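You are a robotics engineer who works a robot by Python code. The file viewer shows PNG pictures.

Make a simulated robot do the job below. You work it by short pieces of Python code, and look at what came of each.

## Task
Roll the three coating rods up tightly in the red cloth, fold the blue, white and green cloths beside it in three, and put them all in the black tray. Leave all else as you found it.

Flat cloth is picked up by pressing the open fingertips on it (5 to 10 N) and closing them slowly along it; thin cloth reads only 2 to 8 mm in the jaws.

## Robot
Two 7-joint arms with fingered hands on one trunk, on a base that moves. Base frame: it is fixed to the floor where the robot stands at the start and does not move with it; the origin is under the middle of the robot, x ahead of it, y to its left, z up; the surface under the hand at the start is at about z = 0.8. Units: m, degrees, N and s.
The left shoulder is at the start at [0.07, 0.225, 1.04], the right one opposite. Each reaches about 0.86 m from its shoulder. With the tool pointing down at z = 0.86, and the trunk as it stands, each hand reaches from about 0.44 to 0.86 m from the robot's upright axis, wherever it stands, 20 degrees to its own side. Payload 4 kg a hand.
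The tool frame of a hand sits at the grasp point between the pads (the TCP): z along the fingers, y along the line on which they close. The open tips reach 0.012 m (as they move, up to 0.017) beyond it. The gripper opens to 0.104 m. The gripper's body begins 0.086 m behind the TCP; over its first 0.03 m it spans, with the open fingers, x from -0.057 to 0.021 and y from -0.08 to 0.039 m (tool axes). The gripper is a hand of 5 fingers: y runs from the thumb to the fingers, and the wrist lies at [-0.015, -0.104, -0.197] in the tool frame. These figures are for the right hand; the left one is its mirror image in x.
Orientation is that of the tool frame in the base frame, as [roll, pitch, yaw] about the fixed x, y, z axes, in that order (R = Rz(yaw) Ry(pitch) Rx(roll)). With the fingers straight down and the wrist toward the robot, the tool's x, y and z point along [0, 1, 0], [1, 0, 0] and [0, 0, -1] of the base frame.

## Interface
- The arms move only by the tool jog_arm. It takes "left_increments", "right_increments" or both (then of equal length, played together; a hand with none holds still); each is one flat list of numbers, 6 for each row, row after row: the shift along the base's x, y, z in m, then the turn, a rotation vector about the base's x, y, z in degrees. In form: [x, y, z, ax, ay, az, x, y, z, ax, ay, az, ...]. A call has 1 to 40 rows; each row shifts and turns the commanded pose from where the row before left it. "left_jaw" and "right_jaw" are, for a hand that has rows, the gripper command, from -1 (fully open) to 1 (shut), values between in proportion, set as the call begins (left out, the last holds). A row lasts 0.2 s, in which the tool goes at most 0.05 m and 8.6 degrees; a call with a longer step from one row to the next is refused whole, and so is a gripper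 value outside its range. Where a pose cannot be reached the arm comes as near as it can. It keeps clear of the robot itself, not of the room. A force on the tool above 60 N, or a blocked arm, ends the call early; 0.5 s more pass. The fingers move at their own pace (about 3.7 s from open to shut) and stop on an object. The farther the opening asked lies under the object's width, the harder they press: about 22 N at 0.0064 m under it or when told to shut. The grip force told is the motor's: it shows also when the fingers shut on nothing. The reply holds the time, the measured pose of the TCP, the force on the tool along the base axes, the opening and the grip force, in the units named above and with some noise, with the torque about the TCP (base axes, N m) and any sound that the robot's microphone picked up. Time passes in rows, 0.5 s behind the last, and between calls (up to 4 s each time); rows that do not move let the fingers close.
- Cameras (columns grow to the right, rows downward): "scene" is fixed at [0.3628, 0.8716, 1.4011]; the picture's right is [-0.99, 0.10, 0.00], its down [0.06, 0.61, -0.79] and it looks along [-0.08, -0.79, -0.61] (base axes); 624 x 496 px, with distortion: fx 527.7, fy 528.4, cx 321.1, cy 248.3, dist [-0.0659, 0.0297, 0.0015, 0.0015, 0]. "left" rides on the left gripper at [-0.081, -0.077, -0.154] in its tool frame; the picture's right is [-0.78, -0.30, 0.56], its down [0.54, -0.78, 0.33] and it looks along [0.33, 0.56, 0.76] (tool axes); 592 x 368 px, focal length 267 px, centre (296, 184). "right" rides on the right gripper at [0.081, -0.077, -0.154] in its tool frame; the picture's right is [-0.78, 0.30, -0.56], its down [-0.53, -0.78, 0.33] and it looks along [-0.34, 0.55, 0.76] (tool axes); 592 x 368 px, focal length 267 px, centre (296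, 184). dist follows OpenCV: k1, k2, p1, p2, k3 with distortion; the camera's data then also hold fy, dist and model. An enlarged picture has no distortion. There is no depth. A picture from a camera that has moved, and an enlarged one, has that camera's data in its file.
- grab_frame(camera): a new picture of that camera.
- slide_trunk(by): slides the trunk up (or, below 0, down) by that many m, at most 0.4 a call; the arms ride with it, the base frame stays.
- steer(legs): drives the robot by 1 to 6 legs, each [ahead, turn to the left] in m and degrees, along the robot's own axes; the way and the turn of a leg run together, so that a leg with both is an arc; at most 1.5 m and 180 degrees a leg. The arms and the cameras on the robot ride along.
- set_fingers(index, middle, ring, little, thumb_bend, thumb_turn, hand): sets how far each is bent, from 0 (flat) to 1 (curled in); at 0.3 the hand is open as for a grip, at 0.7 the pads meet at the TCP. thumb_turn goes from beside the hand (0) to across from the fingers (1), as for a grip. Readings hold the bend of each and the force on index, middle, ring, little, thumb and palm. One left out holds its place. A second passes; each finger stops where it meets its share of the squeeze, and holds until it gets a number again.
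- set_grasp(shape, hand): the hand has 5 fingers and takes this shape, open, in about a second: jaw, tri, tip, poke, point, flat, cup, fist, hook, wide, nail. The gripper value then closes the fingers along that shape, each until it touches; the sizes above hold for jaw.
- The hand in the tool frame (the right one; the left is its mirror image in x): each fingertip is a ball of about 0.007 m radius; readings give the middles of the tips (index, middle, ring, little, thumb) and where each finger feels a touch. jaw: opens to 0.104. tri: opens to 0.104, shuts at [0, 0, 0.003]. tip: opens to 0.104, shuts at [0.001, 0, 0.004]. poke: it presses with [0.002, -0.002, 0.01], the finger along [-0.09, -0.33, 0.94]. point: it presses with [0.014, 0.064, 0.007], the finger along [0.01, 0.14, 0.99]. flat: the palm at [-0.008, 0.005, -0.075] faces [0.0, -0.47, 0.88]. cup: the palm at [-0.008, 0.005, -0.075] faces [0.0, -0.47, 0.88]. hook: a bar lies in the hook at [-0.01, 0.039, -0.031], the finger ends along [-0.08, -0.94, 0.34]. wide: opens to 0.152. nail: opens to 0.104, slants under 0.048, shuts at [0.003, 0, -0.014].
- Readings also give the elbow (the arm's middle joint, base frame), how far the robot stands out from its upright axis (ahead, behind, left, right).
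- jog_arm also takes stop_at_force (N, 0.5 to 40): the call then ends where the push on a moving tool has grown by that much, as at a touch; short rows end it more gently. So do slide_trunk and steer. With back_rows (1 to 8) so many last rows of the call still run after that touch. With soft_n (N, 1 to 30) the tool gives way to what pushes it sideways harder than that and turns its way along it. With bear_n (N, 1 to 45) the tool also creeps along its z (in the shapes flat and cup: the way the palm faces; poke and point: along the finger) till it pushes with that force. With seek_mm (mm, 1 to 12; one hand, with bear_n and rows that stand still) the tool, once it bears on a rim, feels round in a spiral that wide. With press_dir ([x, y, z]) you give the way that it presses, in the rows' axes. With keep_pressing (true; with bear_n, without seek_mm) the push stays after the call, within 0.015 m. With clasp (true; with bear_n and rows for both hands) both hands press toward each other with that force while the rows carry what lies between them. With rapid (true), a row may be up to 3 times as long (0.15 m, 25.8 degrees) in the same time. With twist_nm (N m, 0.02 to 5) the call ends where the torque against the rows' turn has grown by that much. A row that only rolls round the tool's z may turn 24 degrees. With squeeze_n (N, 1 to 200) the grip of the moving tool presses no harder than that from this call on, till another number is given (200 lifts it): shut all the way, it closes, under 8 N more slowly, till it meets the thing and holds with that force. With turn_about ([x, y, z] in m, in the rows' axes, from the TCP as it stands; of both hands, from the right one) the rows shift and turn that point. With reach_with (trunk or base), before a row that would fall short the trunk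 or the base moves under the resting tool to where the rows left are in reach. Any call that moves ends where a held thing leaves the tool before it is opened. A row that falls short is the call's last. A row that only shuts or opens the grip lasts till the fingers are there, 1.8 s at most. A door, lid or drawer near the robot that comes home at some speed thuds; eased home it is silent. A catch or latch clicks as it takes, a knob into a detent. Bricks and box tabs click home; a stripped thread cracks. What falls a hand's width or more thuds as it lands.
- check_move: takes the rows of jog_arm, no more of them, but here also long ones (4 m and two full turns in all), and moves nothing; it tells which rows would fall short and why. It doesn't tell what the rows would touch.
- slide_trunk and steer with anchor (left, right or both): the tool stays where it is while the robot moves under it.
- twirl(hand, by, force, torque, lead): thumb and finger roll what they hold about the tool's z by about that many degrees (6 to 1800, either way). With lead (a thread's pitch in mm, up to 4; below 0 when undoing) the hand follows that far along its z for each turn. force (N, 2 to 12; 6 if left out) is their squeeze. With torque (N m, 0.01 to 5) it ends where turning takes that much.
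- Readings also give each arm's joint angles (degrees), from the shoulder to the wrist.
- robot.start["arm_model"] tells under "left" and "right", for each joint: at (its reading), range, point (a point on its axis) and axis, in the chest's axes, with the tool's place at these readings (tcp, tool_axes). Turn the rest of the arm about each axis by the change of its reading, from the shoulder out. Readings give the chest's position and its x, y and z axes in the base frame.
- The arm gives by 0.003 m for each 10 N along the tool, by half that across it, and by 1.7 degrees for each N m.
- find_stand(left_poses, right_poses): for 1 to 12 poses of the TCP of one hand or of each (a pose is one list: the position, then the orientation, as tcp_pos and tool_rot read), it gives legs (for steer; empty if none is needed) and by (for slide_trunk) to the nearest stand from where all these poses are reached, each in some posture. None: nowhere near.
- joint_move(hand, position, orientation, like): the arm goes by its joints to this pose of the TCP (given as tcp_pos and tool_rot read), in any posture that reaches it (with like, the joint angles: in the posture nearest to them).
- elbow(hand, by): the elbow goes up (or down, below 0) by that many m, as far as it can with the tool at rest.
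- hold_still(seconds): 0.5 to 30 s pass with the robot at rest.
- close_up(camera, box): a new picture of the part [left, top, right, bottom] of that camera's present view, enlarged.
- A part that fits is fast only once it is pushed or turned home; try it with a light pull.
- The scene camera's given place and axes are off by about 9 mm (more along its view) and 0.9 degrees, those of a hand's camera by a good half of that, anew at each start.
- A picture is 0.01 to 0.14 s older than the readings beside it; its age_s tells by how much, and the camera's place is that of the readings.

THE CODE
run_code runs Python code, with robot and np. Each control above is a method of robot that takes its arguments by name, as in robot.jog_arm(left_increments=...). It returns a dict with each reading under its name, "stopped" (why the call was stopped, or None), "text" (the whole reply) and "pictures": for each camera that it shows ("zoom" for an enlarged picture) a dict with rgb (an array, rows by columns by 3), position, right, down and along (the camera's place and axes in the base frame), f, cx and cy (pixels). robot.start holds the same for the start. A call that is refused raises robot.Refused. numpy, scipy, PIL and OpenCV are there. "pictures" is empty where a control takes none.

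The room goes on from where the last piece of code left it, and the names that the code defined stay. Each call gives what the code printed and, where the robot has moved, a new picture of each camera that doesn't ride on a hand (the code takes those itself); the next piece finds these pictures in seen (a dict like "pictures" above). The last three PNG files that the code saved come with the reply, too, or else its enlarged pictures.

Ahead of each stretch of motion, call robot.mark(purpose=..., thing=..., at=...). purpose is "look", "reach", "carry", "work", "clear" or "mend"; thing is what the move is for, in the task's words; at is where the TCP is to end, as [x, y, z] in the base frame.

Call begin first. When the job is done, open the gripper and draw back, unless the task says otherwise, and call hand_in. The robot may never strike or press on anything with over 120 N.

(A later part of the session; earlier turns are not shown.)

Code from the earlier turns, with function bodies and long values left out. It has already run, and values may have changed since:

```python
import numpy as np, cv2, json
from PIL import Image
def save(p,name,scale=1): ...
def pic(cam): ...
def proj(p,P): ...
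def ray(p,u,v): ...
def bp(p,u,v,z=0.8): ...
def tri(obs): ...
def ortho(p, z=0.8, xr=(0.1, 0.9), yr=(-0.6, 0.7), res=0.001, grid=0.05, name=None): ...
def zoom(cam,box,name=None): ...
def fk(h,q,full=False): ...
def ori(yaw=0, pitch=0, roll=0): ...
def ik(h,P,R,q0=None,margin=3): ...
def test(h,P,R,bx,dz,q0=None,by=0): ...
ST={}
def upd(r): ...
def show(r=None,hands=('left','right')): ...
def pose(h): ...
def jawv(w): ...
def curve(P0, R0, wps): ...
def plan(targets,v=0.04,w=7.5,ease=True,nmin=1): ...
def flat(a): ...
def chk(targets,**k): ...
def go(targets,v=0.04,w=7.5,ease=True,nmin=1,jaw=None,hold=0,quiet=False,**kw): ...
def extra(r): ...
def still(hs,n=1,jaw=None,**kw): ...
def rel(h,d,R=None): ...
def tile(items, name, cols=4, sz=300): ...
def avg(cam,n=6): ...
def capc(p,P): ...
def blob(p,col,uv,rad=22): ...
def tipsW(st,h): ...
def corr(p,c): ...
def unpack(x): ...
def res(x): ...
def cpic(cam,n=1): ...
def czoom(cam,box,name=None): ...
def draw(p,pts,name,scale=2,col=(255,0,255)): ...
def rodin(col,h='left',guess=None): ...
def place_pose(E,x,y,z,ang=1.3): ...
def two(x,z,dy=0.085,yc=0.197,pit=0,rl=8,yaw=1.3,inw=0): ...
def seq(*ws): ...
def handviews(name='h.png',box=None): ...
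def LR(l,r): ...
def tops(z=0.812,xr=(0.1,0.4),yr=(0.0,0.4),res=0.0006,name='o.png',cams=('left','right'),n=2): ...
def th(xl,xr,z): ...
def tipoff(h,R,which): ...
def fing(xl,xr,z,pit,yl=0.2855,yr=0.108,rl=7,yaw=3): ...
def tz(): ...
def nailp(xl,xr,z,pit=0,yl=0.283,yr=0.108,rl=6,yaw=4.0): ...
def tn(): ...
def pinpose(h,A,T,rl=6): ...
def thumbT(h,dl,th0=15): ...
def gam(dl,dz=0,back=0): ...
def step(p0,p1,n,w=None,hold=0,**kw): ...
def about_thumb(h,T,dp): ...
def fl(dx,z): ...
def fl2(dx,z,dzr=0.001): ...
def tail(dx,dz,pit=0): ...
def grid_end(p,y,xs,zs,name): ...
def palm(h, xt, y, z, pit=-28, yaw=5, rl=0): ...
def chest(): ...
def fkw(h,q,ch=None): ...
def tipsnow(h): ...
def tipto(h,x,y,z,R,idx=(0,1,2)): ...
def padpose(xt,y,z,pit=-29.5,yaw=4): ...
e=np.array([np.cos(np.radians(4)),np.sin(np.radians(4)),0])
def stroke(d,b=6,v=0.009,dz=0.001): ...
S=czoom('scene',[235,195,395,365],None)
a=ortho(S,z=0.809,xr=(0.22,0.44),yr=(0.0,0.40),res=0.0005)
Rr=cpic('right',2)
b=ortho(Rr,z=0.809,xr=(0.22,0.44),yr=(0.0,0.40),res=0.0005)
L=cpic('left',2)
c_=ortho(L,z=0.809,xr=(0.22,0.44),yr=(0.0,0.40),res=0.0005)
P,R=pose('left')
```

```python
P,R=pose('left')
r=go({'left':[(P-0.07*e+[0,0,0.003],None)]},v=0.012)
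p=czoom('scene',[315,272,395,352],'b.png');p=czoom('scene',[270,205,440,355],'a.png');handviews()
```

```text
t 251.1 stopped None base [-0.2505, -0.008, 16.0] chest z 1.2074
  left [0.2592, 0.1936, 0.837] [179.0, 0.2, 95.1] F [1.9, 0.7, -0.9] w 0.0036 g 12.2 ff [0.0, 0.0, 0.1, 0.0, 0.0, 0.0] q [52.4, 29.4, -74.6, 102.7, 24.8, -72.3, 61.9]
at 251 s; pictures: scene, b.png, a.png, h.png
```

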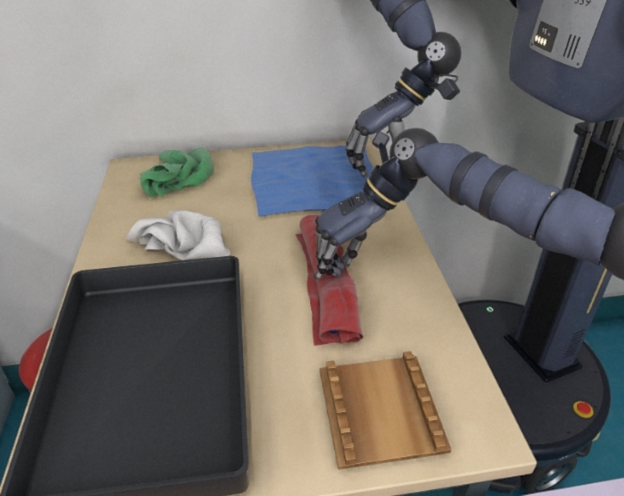

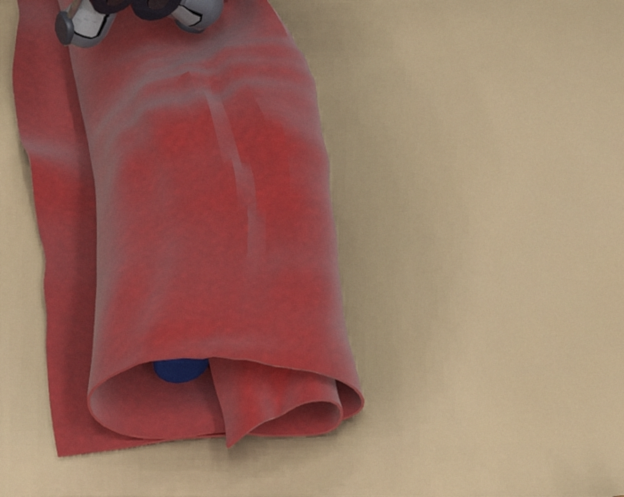

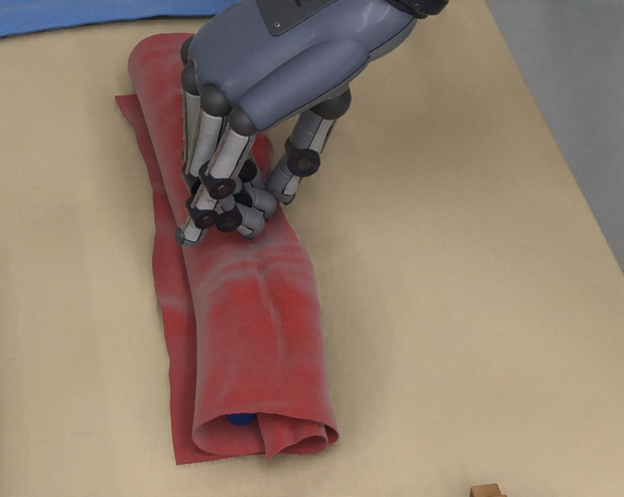

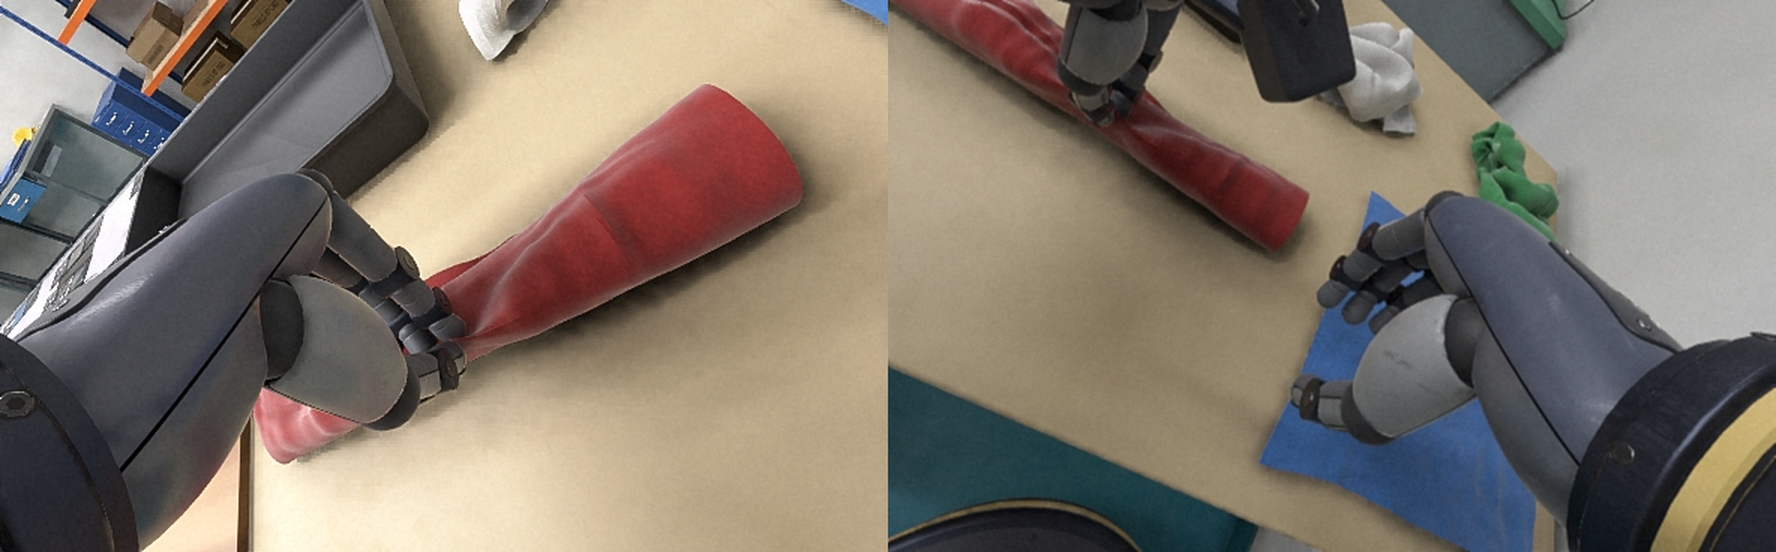

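```python
P,R=pose('left')
tg={'left':[(np.array([0.128,0.186,0.836]),ori(3,-1,0))]}
rr=chk(tg,v=0.014)
if 'every row' in rr['text']:
    r=go(tg,v=0.014)
    p=czoom('scene',[375,268,455,348],'b.png');p=czoom('scene',[310,195,480,345],'a.png');handviews()
```

```text
11 rows: every row is in reach
left fingertips at the last pose, as now bent (base frame): [[0.129, 0.181, 0.833], [0.127, 0.197, 0.833], [0.135, 0.213, 0.837], [0.168, 0.231, 0.849], [0.116, 0.186, 0.835]]
t 253.9 stopped None base [-0.2505, -0.008, 16.0] chest z 1.2084
  left [0.1279, 0.1861, 0.8365] [179.0, -0.2, 93.0] F [1.6, -1.0, -1.5] w 0.0036 g 12.4 ff [0.1, 0.1, 0.1, 0.1, 0.0, 0.0] q [43.3, 40.6, -78.4, 127.9, 14.6, -81.1, 70.2]
at 254 s; pictures: scene, b.png, a.png, h.png
```

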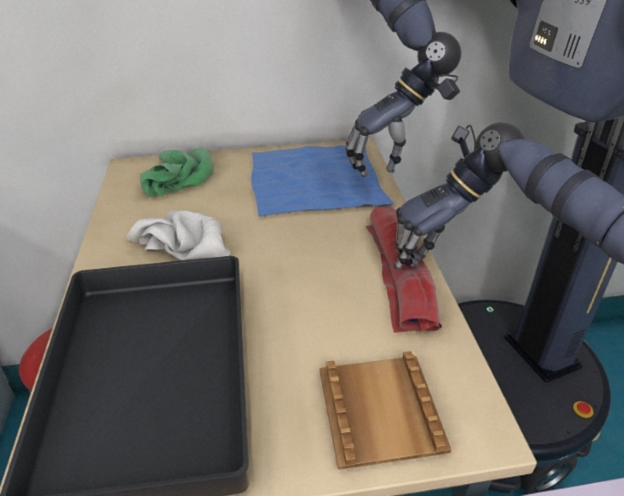

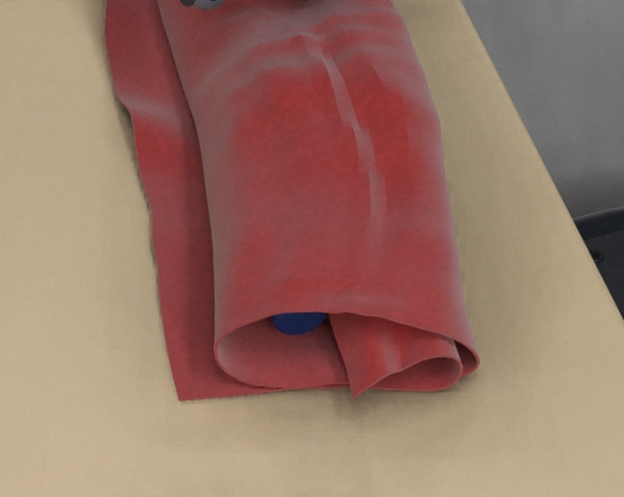

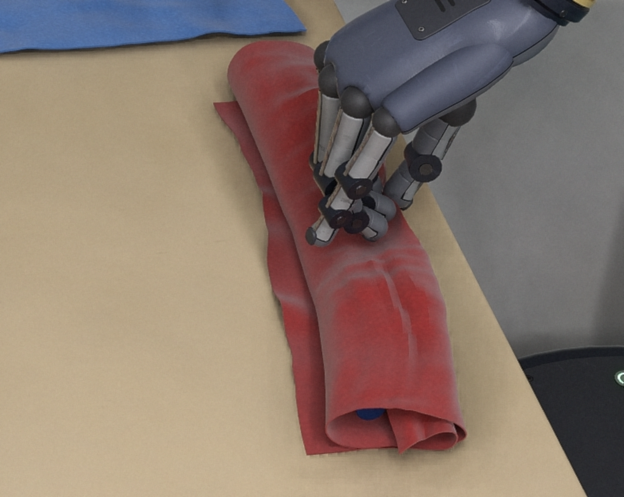

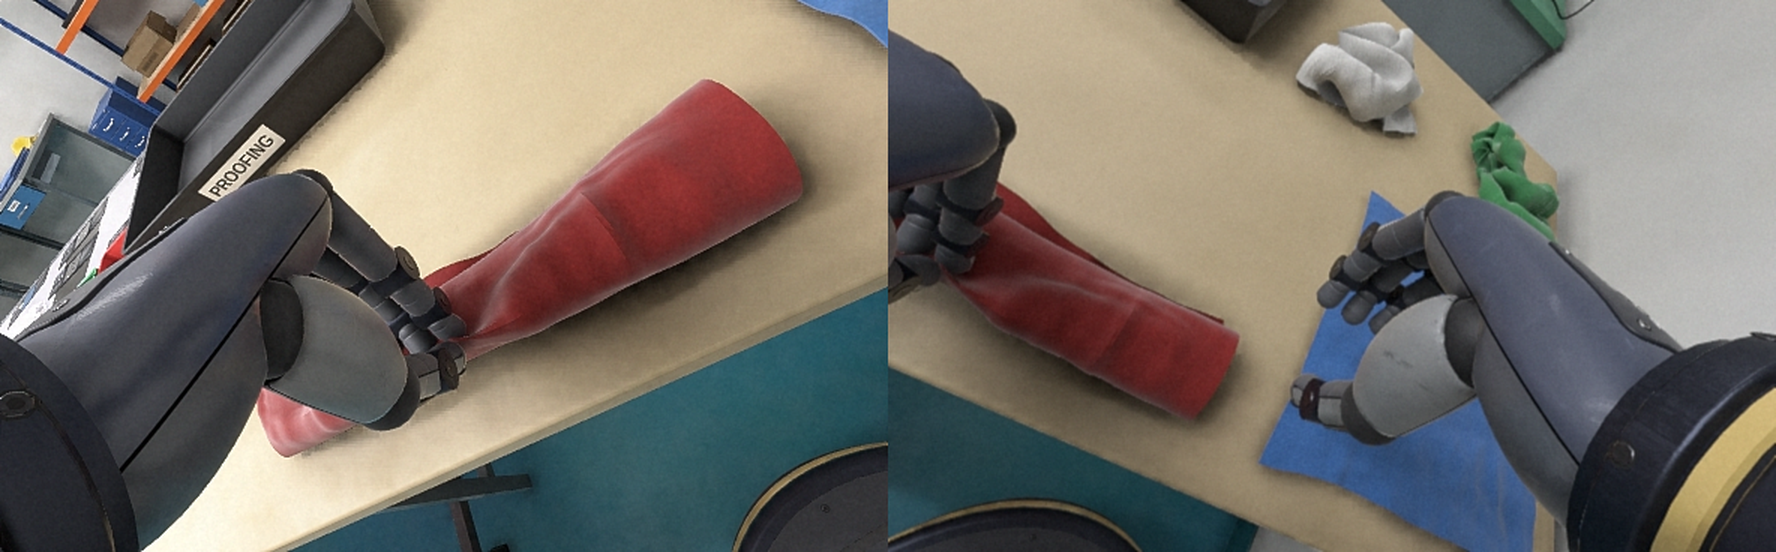

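```python
r=go({'left':[(np.array([0.152,0.187,0.835]),None)]},v=0.01)
robot.mark(purpose='clear',thing='red cloth roll',at=[0.12,0.19,0.86])
r=still(['left'],2,jaw={'left':jawv(0.05)})
r=go({'left':[(np.array([0.15,0.187,0.865]),ori(4,-3,0)),(np.array([0.125,0.187,0.868]),ori(4,-15,0))]},v=0.02)
r=upd(robot.set_grasp(shape='flat',hand='left'))
r=upd(robot.set_fingers(index=0.0,middle=0.0,ring=0.0,little=0.02,hand='left'));print(ST['left_bend'],ST['left_fingertips'])
p=czoom('scene',[375,268,455,348],'b.png')
S=czoom('scene',[320,185,480,355],None)
a=ortho(S,z=0.809,xr=(0.05,0.27),yr=(0.0,0.40),res=0.0005)
Rr=cpic('right',2);b=ortho(Rr,z=0.809,xr=(0.05,0.27),yr=(0.0,0.40),res=0.0005)
L=cpic('left',2);c_=ortho(L,z=0.809,xr=(0.05,0.27),yr=(0.0,0.40),res=0.0005)
Image.fromarray(np.vstack([a,b,c_])).save('a.png')
```

```text
t 255.2 stopped None base [-0.2505, -0.008, 16.0] chest z 1.2082
  left [0.1517, 0.1869, 0.8355] [179.1, -0.2, 93.0] F [-0.2, -1.0, -0.4] w 0.0036 g 11.5 ff [0.0, 0.0, 0.0, 0.0, 0.1, 0.0] q [45.4, 38.8, -77.9, 123.6, 17.1, -79.2, 68.8]
t 256.7 stopped None base [-0.2505, -0.008, 16.0] chest z 1.2083
  left [0.1515, 0.1872, 0.8354] [179.0, -0.2, 93.0] F [0.1, -0.8, -0.1] w 0.049 g 0.0 ff [0.0, 0.1, 0.0, 0.1, 0.1, 0.0] q [45.5, 38.9, -78.0, 123.6, 17.0, -79.1, 68.8]
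t 258.2 stopped None base [-0.2505, -0.008, 16.0] chest z 1.2077
  left [0.1253, 0.1869, 0.8672] [164.8, -0.1, 93.8] F [0.8, -0.3, 0.5] w 0.049 g 0.1 ff [0.0, 0.0, 0.1, 0.0, 0.0, 0.0] q [40.1, 43.7, -81.9, 135.3, -4.9, -81.2, 76.4]
[0.0, 0.0, 0.02, 0.02, 0.32, 0.0] [[-0.013, 0.0979, -0.0263], [0.0101, 0.1059, -0.0185], [0.0315, 0.0942, -0.0192], [0.0537, 0.0743, -0.0353], [-0.0403, 0.057, -0.0479]]
at 260 s; pictures: scene, b.png, a.png
```

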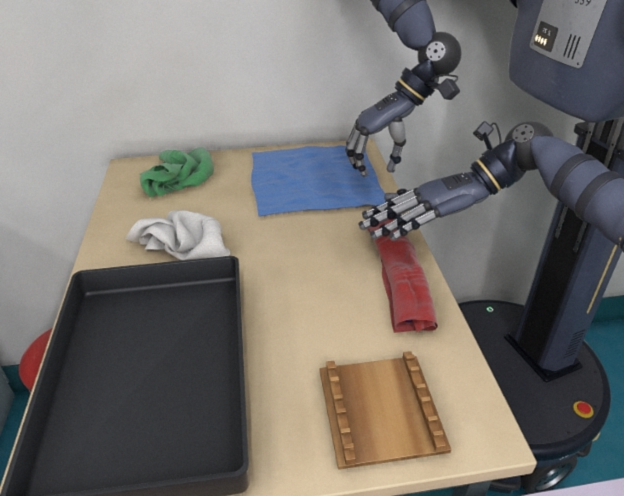

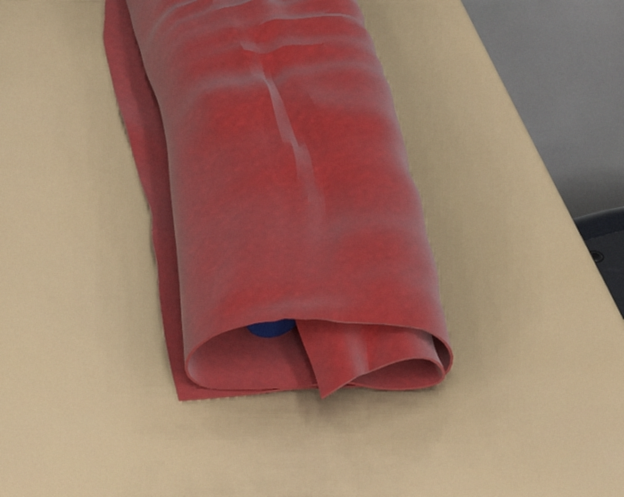

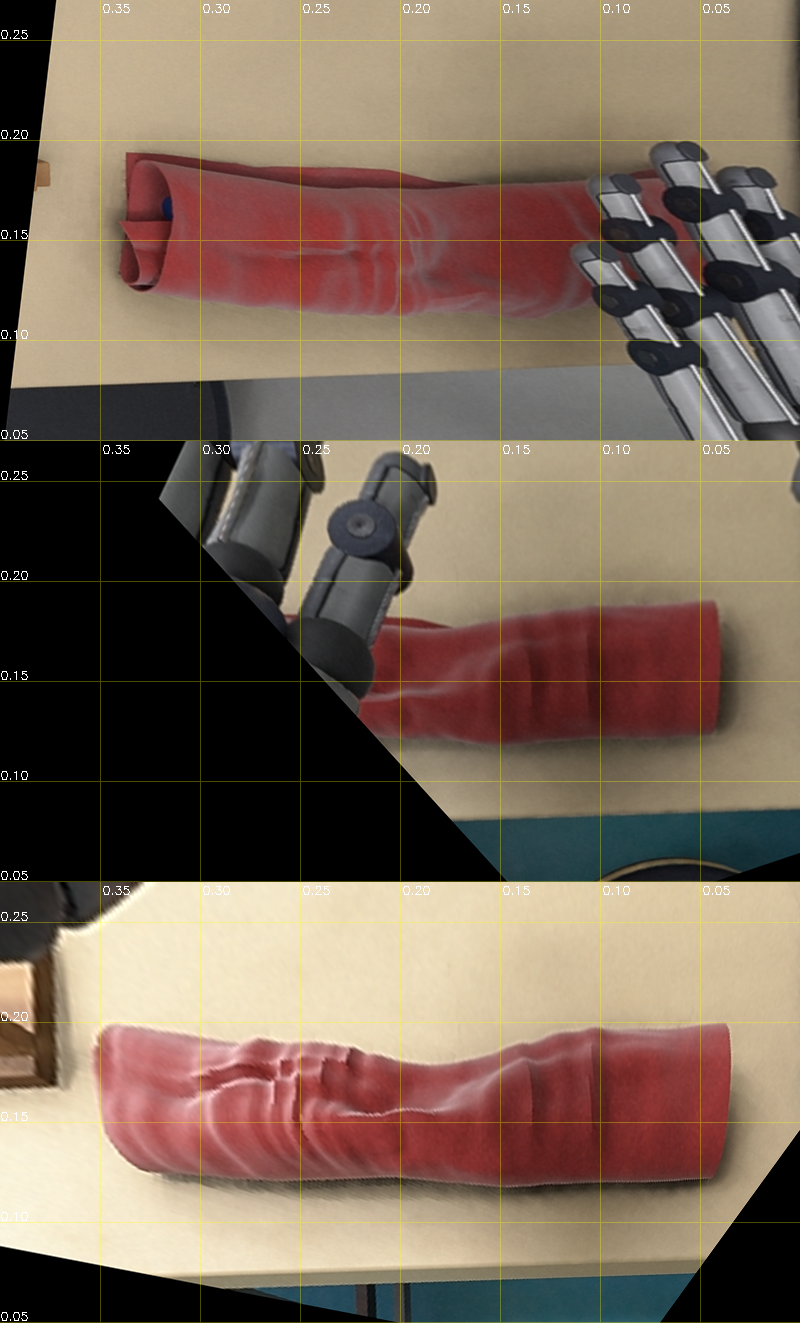

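```python
e=np.array([1.0,0.0,0]);robot.mark(purpose='reach',thing='red cloth roll',at=[0.082,0.19,0.756])
tg={'left':[padpose(0.16,0.203,0.85,-27,0),padpose(0.154,0.203,0.8165,-29,0)]}
rr=chk(tg,v=0.016)
if 'every row' in rr['text']:
    r=go(tg,v=0.016)
    r=still(['left'],3,bear_n=5,press_dir=[0,0,-1]);print(tipsW(ST,'left')[:,2])
    robot.mark(purpose='work',thing='red cloth roll',at=[0.28,0.19,0.758])
    stroke(0.10,b=5.5)
    p=czoom('scene',[345,272,425,352],'b.png');p=czoom('scene',[300,195,470,345],'a.png')
```

```text
9 rows: every row is in reach
left fingertips at the last pose, as now bent (base frame): [[0.155, 0.18, 0.826], [0.165, 0.202, 0.825], [0.155, 0.224, 0.818], [0.129, 0.246, 0.822], [0.108, 0.151, 0.826]]
t 262.7 stopped None base [-0.2505, -0.008, 16.0] chest z 1.2077
  left [0.0815, 0.1914, 0.7568] [150.8, 0.3, 89.8] F [0.5, 1.7, 4.8] w 0.0398 g 0.2 ff [0.0, 0.0, 0.1, 0.0, 0.0, 0.1] q [21.7, 47.6, -90.9, 119.4, -49.4, -63.0, 98.3]
t 263.8 stopped None base [-0.2505, -0.008, 16.0] chest z 1.2077
  left [0.0813, 0.1915, 0.756] [151.0, 0.4, 89.9] F [0.5, 1.8, 4.0] w 0.0398 g 0.0 ff [0.0, 0.1, 0.0, 0.0, 0.0, 0.0] q [21.7, 47.6, -90.9, 119.4, -49.3, -62.9, 98.3]
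[0.82744982 0.82344965 0.82334318 0.82251891 0.82580808]
t 266.6 stopped stopped in row 12 (left hand): the held thing left the tool; the commanded pose is now the measured one base [-0.2505, -0.008, 16.0] chest z 1.2076
  left [0.1647, 0.1918, 0.7554] [151.1, 0.5, 89.8] F [0.3, 1.7, 4.5] w 0.0396 g 0.1 ff [0.1, 0.1, 0.0, 0.0, 0.0, 0.1] q [28.2, 41.1, -85.2, 110.5, -38.7, -56.2, 93.9]
t 267.8 stopped None base [-0.2505, -0.008, 16.0] chest z 1.2077
  left [0.1824, 0.1915, 0.7554] [151.0, 0.6, 89.8] F [-0.8, 0.8, 5.2] w 0.0396 g 0.0 ff [0.1, 0.1, 0.0, 0.0, 0.1, 0.0] q [29.5, 39.6, -84.3, 108.2, -36.8, -54.6, 93.2]
[-0.09, 0.42, 0.05] [[0.255, 0.18, 0.827], [0.266, 0.202, 0.823], [0.255, 0.224, 0.818], [0.231, 0.246, 0.821], [0.209, 0.152, 0.825]]
at 268 s; pictures: scene, b.png, a.png
```

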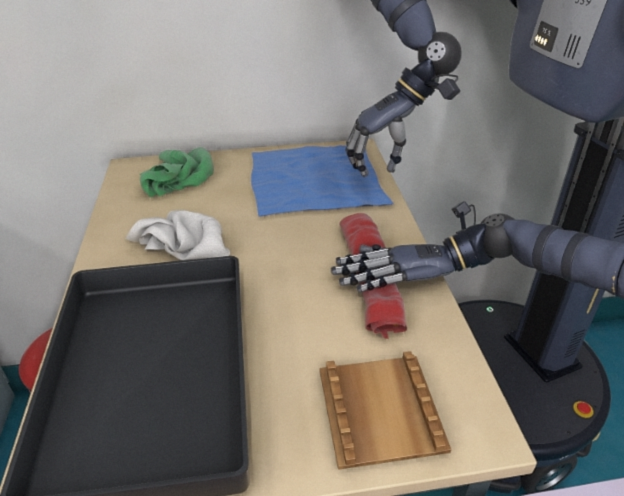

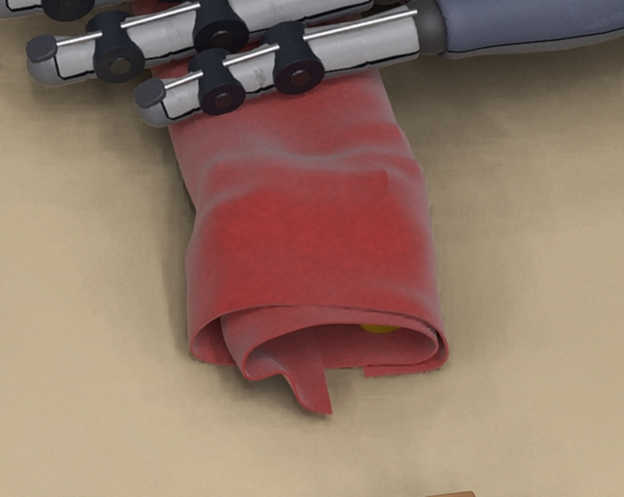

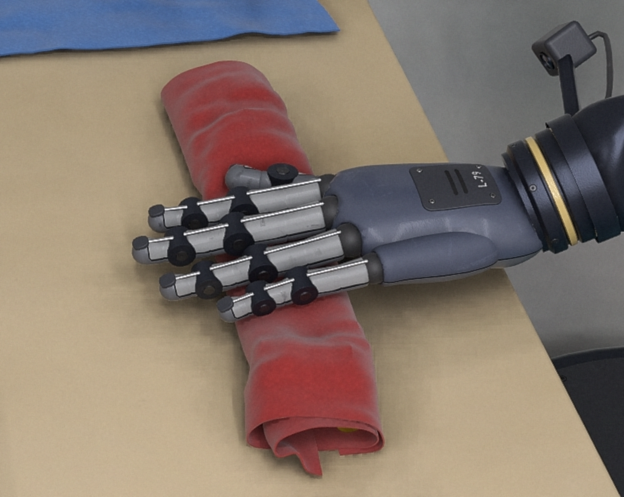

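```python
stroke(0.10,b=5.5)
p=czoom('scene',[315,275,395,355],'b.png');p=czoom('scene',[270,200,440,350],'a.png');handviews()
```

```text
t 271.0 stopped None base [-0.2505, -0.008, 16.0] chest z 1.2077
  left [0.2818, 0.1915, 0.7587] [151.2, 0.6, 89.8] F [-0.1, 0.5, 5.3] w 0.0396 g 0.1 ff [0.0, 0.1, 0.0, 0.1, 0.0, 0.0] q [37.3, 30.2, -80.2, 92.8, -27.0, -46.2, 88.4]
[-0.09, 0.49, 0.34] [[0.356, 0.18, 0.83], [0.366, 0.201, 0.829], [0.356, 0.223, 0.823], [0.33, 0.246, 0.824], [0.309, 0.152, 0.829]]
at 271 s; pictures: scene, b.png, a.png, h.png
```

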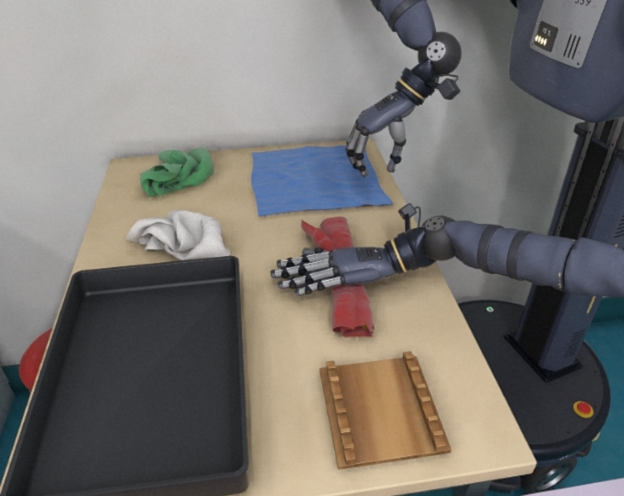

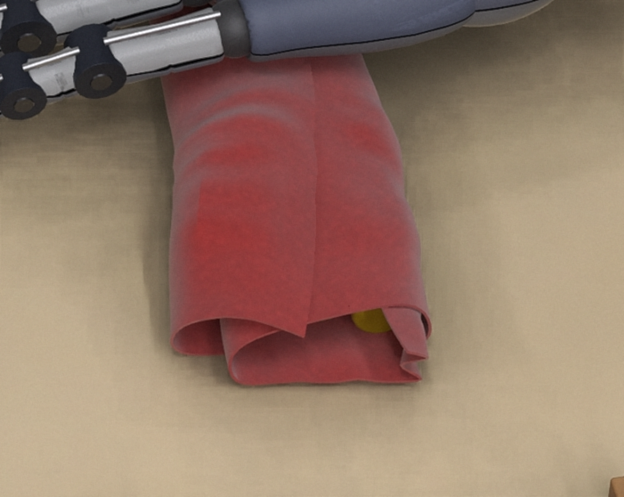

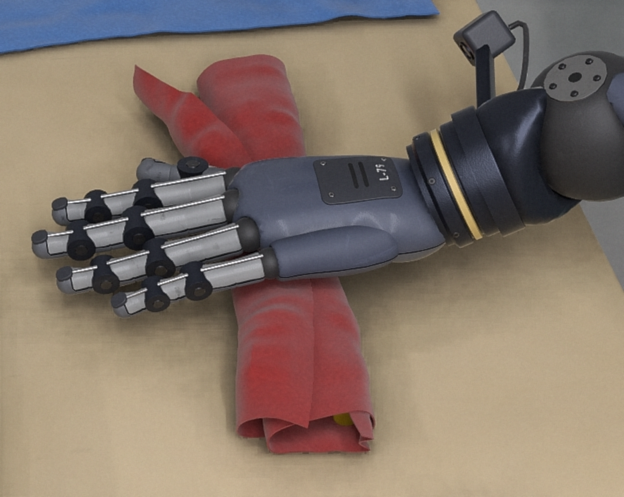

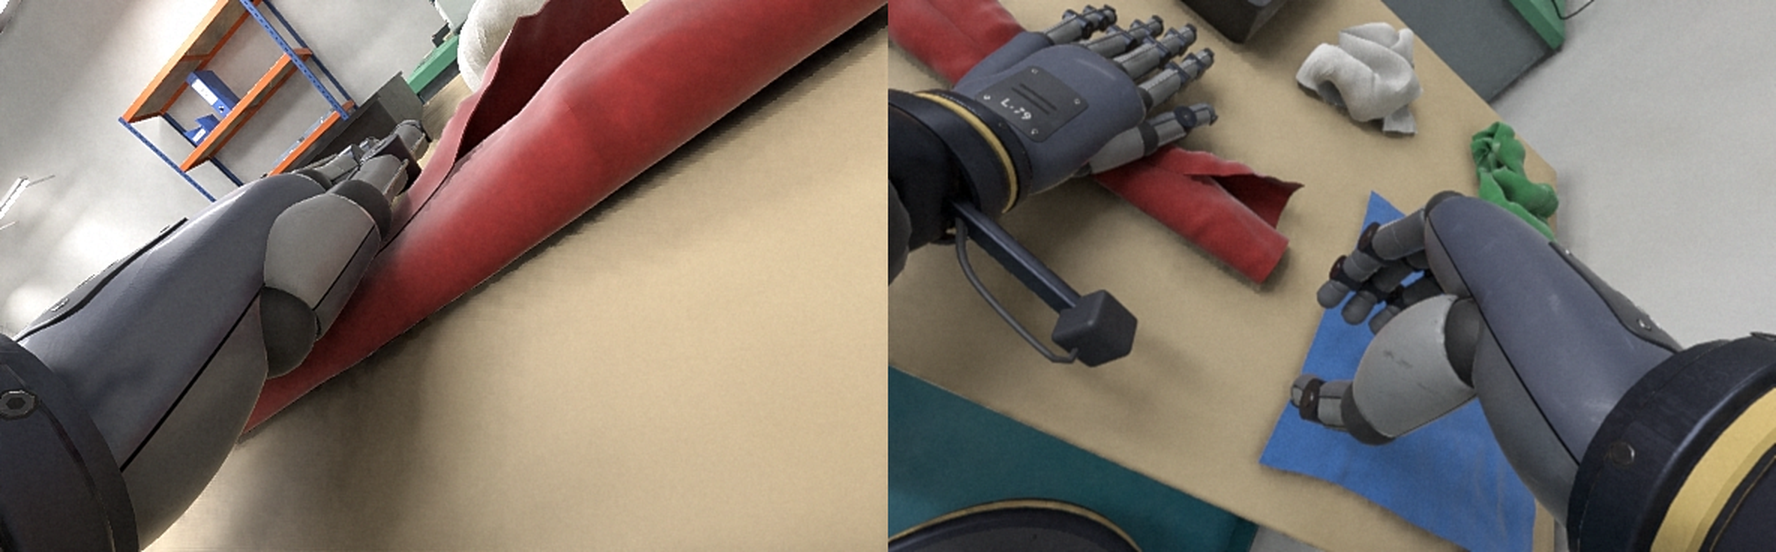

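```python
robot.mark(purpose='reach',thing='red cloth roll',at=[0.18,0.195,0.79])
P,R=pose('left')
r=go({'left':[(P+[0.006,0,0.035],None),(P+[-0.02,0,0.062],None),(P+[-0.08,0.003,0.055],None),(P+[-0.105,0.005,0.036],None)]},v=0.024)
p=czoom('scene',[315,275,395,355],'b.png')
S=czoom('scene',[270,190,430,360],None)
a=ortho(S,z=0.809,xr=(0.15,0.37),yr=(0.0,0.40),res=0.0005)
Rr=cpic('right',2);b=ortho(Rr,z=0.809,xr=(0.15,0.37),yr=(0.0,0.40),res=0.0005)
Image.fromarray(np.vstack([a,b])).save('a.png');handviews()
```

```text
t 273.1 stopped None base [-0.2505, -0.008, 16.0] chest z 1.2077
  left [0.1771, 0.1964, 0.7934] [151.1, 0.4, 89.9] F [1.2, 1.0, 2.3] w 0.0396 g 0.1 ff [0.0, 0.0, 0.1, 0.0, 0.1, 0.0] q [29.9, 42.7, -81.7, 115.9, -31.9, -57.2, 87.5]
at 273 s; pictures: scene, b.png, a.png, h.png
```

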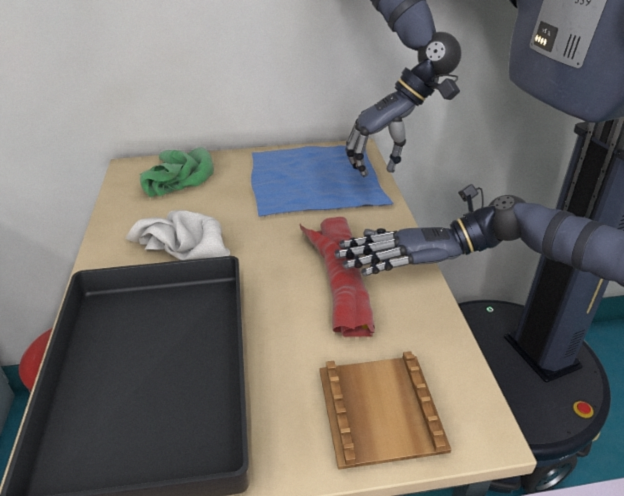

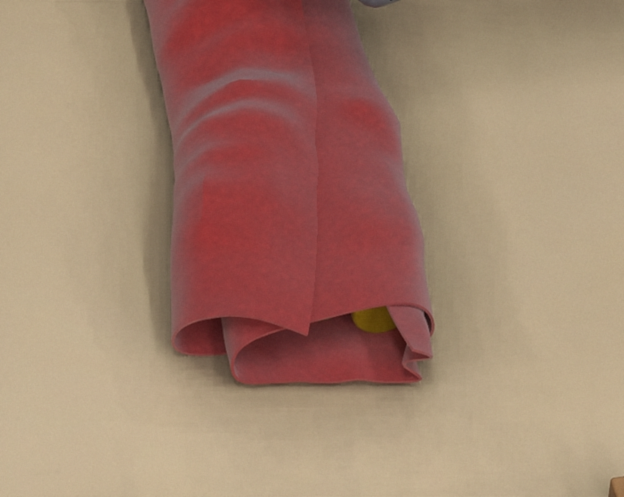

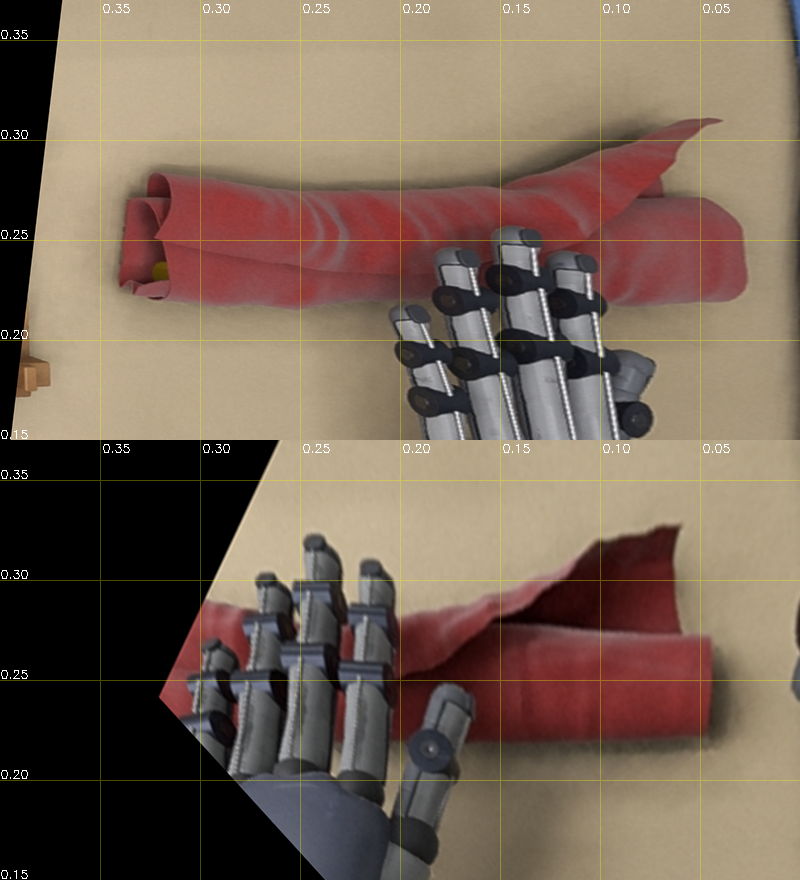

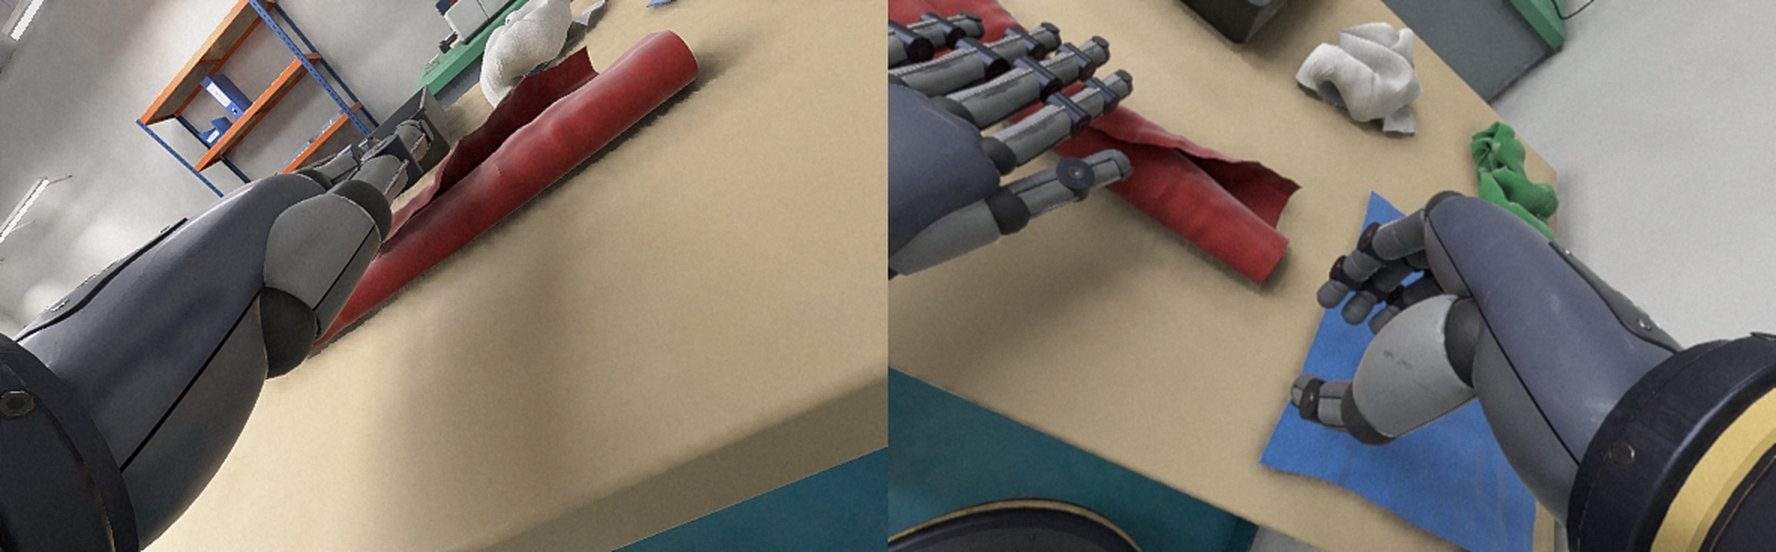

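```python
r=go({'left':[padpose(0.243,0.208,0.8175,-29,0)]},v=0.012)
r=still(['left'],2,bear_n=5.5,press_dir=[0,0,-1]);print(tipsW(ST,'left')[:,2])
robot.mark(purpose='work',thing='red cloth roll',at=[0.24,0.196,0.757])
stroke(0.066,b=5.5)
P,R=pose('left')
r=go({'left':[(P+[0.012,0,0.03],None),(P+[-0.01,0,0.045],None),(P+[-0.04,0,0.032],None)]},v=0.022)
p=czoom('scene',[295,275,375,355],'b.png')
S=czoom('scene',[250,190,410,360],None)
a=ortho(S,z=0.809,xr=(0.18,0.40),yr=(0.0,0.40),res=0.0005)
Rr=cpic('right',2);b=ortho(Rr,z=0.809,xr=(0.18,0.40),yr=(0.0,0.40),res=0.0005)
Image.fromarray(np.vstack([a,b])).save('a.png');handviews()
```

```text
t 274.6 stopped None base [-0.2505, -0.008, 16.0] chest z 1.2077
  left [0.1704, 0.1973, 0.7567] [150.9, 0.0, 89.8] F [1.1, 0.1, 2.8] w 0.0398 g 0.0 ff [0.1, 0.0, 0.0, 0.2, 0.0, 0.1] q [27.4, 41.3, -83.3, 110.1, -38.3, -55.0, 92.5]
t 275.5 stopped None base [-0.2505, -0.008, 16.0] chest z 1.2077
  left [0.1705, 0.1973, 0.7556] [150.8, -0.1, 89.9] F [1.2, 0.1, 3.2] w 0.0398 g 0.1 ff [0.1, 0.1, 0.0, 0.0, 0.0, 0.0] q [27.2, 41.1, -83.2, 109.8, -38.7, -54.8, 92.7]
[0.82858092 0.82617896 0.82280427 0.82218355 0.82515053]
t 277.7 stopped None base [-0.2505, -0.008, 16.0] chest z 1.2077
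  left [0.2366, 0.1973, 0.754] [150.7, -0.1, 89.8] F [0.4, 0.6, 6.5] w 0.0398 g 0.1 ff [0.0, 0.0, 0.1, 0.0, 0.1, 0.1] q [32.3, 34.9, -80.3, 99.8, -32.5, -49.1, 90.0]
[0.02, 0.37, 0.02] [[0.309, 0.185, 0.827], [0.32, 0.206, 0.825], [0.311, 0.228, 0.824], [0.285, 0.253, 0.822], [0.263, 0.157, 0.824]]
t 278.7 stopped stopped in row 3 (left hand): the held thing left the tool; the commanded pose is now the measured one base [-0.2505, -0.008, 16.0] chest z 1.2077
  left [0.2432, 0.1975, 0.7868] [151.0, 0.0, 89.9] F [0.5, 0.0, 1.2] w 0.0398 g 0.1 ff [0.1, 0.1, 0.0, 0.0, 0.0, 0.0] q [35.0, 36.2, -79.2, 104.6, -26.1, -51.7, 84.9]
at 279 s; pictures: scene, b.png, a.png, h.png
```

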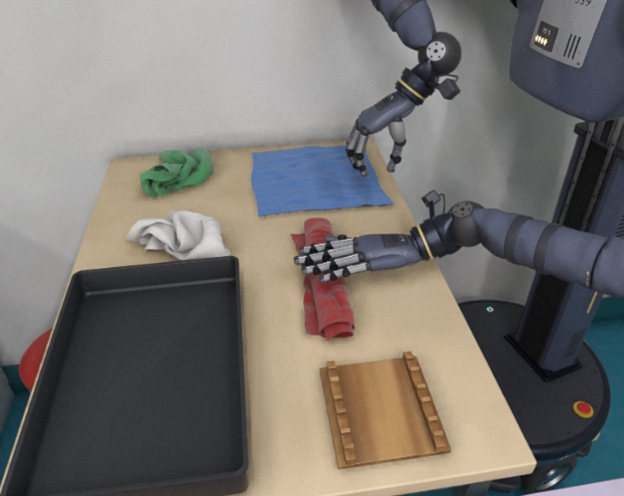

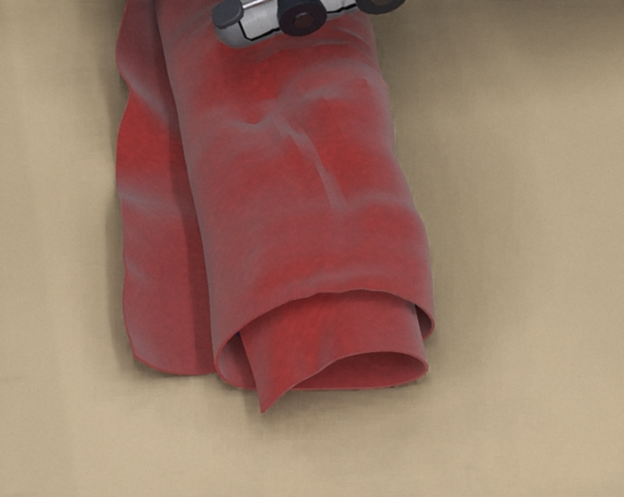

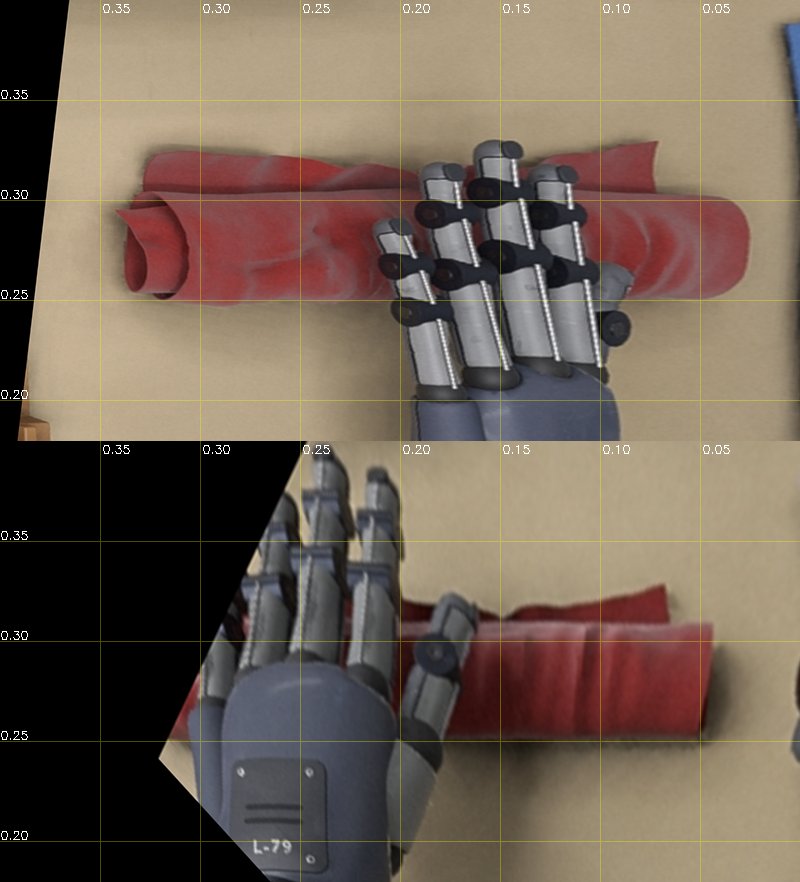

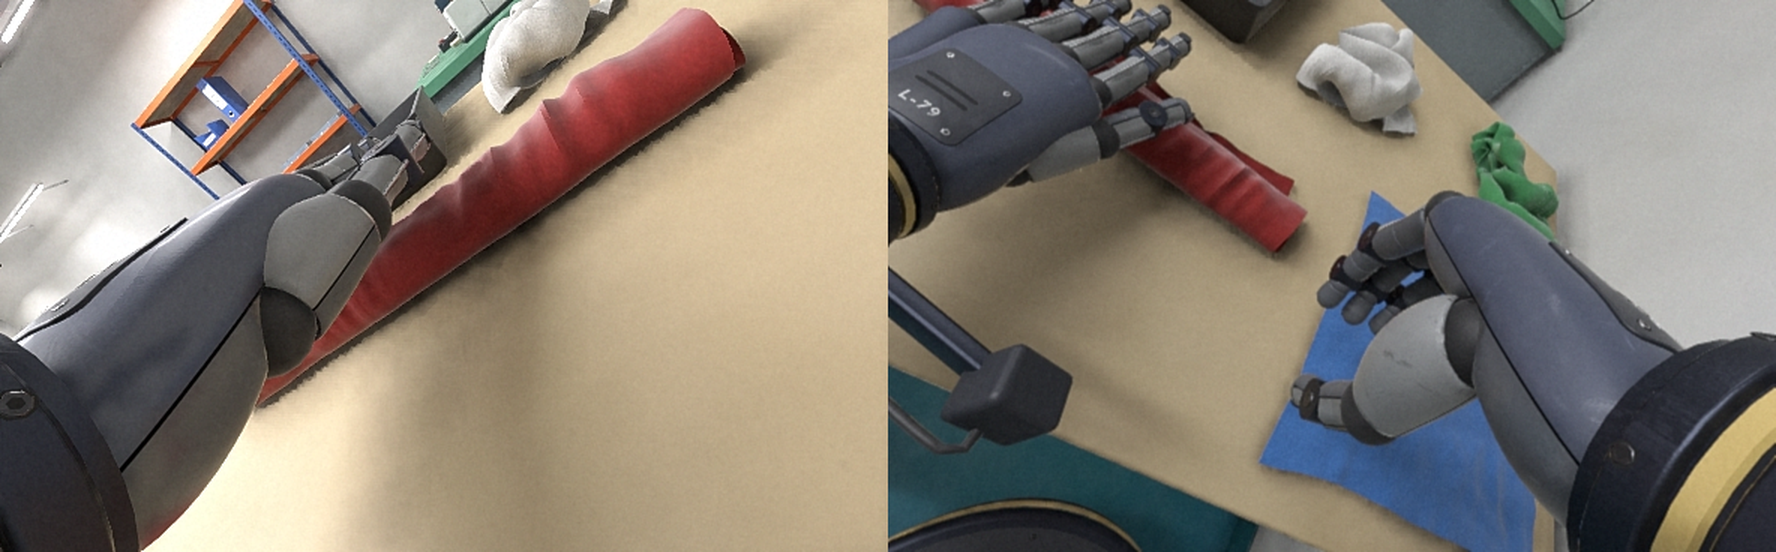

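```python
robot.mark(purpose='reach',thing='red cloth roll',at=[0.205,0.196,0.756])
r=go({'left':[padpose(0.282,0.208,0.84,-29,0),padpose(0.277,0.208,0.8165,-29,0)]},v=0.016)
r=still(['left'],2,bear_n=5.5,press_dir=[0,0,-1]);print(tipsW(ST,'left')[:,2])
robot.mark(purpose='work',thing='red cloth roll',at=[0.272,0.196,0.757])
stroke(0.068,b=5.5)
p=czoom('scene',[280,275,360,355],'b.png');p=czoom('scene',[245,200,415,350],'a.png');handviews()
```

```text
t 280.2 stopped None base [-0.2505, -0.008, 16.0] chest z 1.2077
  left [0.2042, 0.1973, 0.7568] [150.8, -0.1, 89.9] F [0.0, 2.8, 3.4] w 0.0398 g 0.0 ff [0.0, 0.0, 0.0, 0.0, 0.0, 0.0] q [28.9, 38.1, -80.3, 105.4, -35.0, -51.7, 90.0]
t 281.1 stopped None base [-0.2505, -0.008, 16.0] chest z 1.2077
  left [0.2039, 0.1973, 0.7547] [150.8, -0.1, 89.8] F [0.2, 2.2, 3.2] w 0.0398 g 0.0 ff [0.1, 0.0, 0.0, 0.1, 0.1, 0.0] q [28.8, 37.9, -80.2, 105.0, -35.4, -51.5, 90.2]
[0.82768092 0.82527896 0.8236806  0.82235371 0.82425053]
t 283.3 stopped None base [-0.2505, -0.008, 16.0] chest z 1.2076
  left [0.2719, 0.1963, 0.7543] [150.6, 0.0, 89.7] F [-1.2, -0.4, 5.8] w 0.0398 g 0.0 ff [0.1, 0.0, 0.0, 0.0, 0.1, 0.0] q [34.0, 31.1, -77.6, 93.7, -29.9, -45.6, 87.5]
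[0.2, -0.2, 0.31] [[0.344, 0.184, 0.828], [0.356, 0.205, 0.825], [0.345, 0.228, 0.825], [0.321, 0.25, 0.824], [0.298, 0.155, 0.825]]
at 283 s; pictures: scene, b.png, a.png, h.png
```

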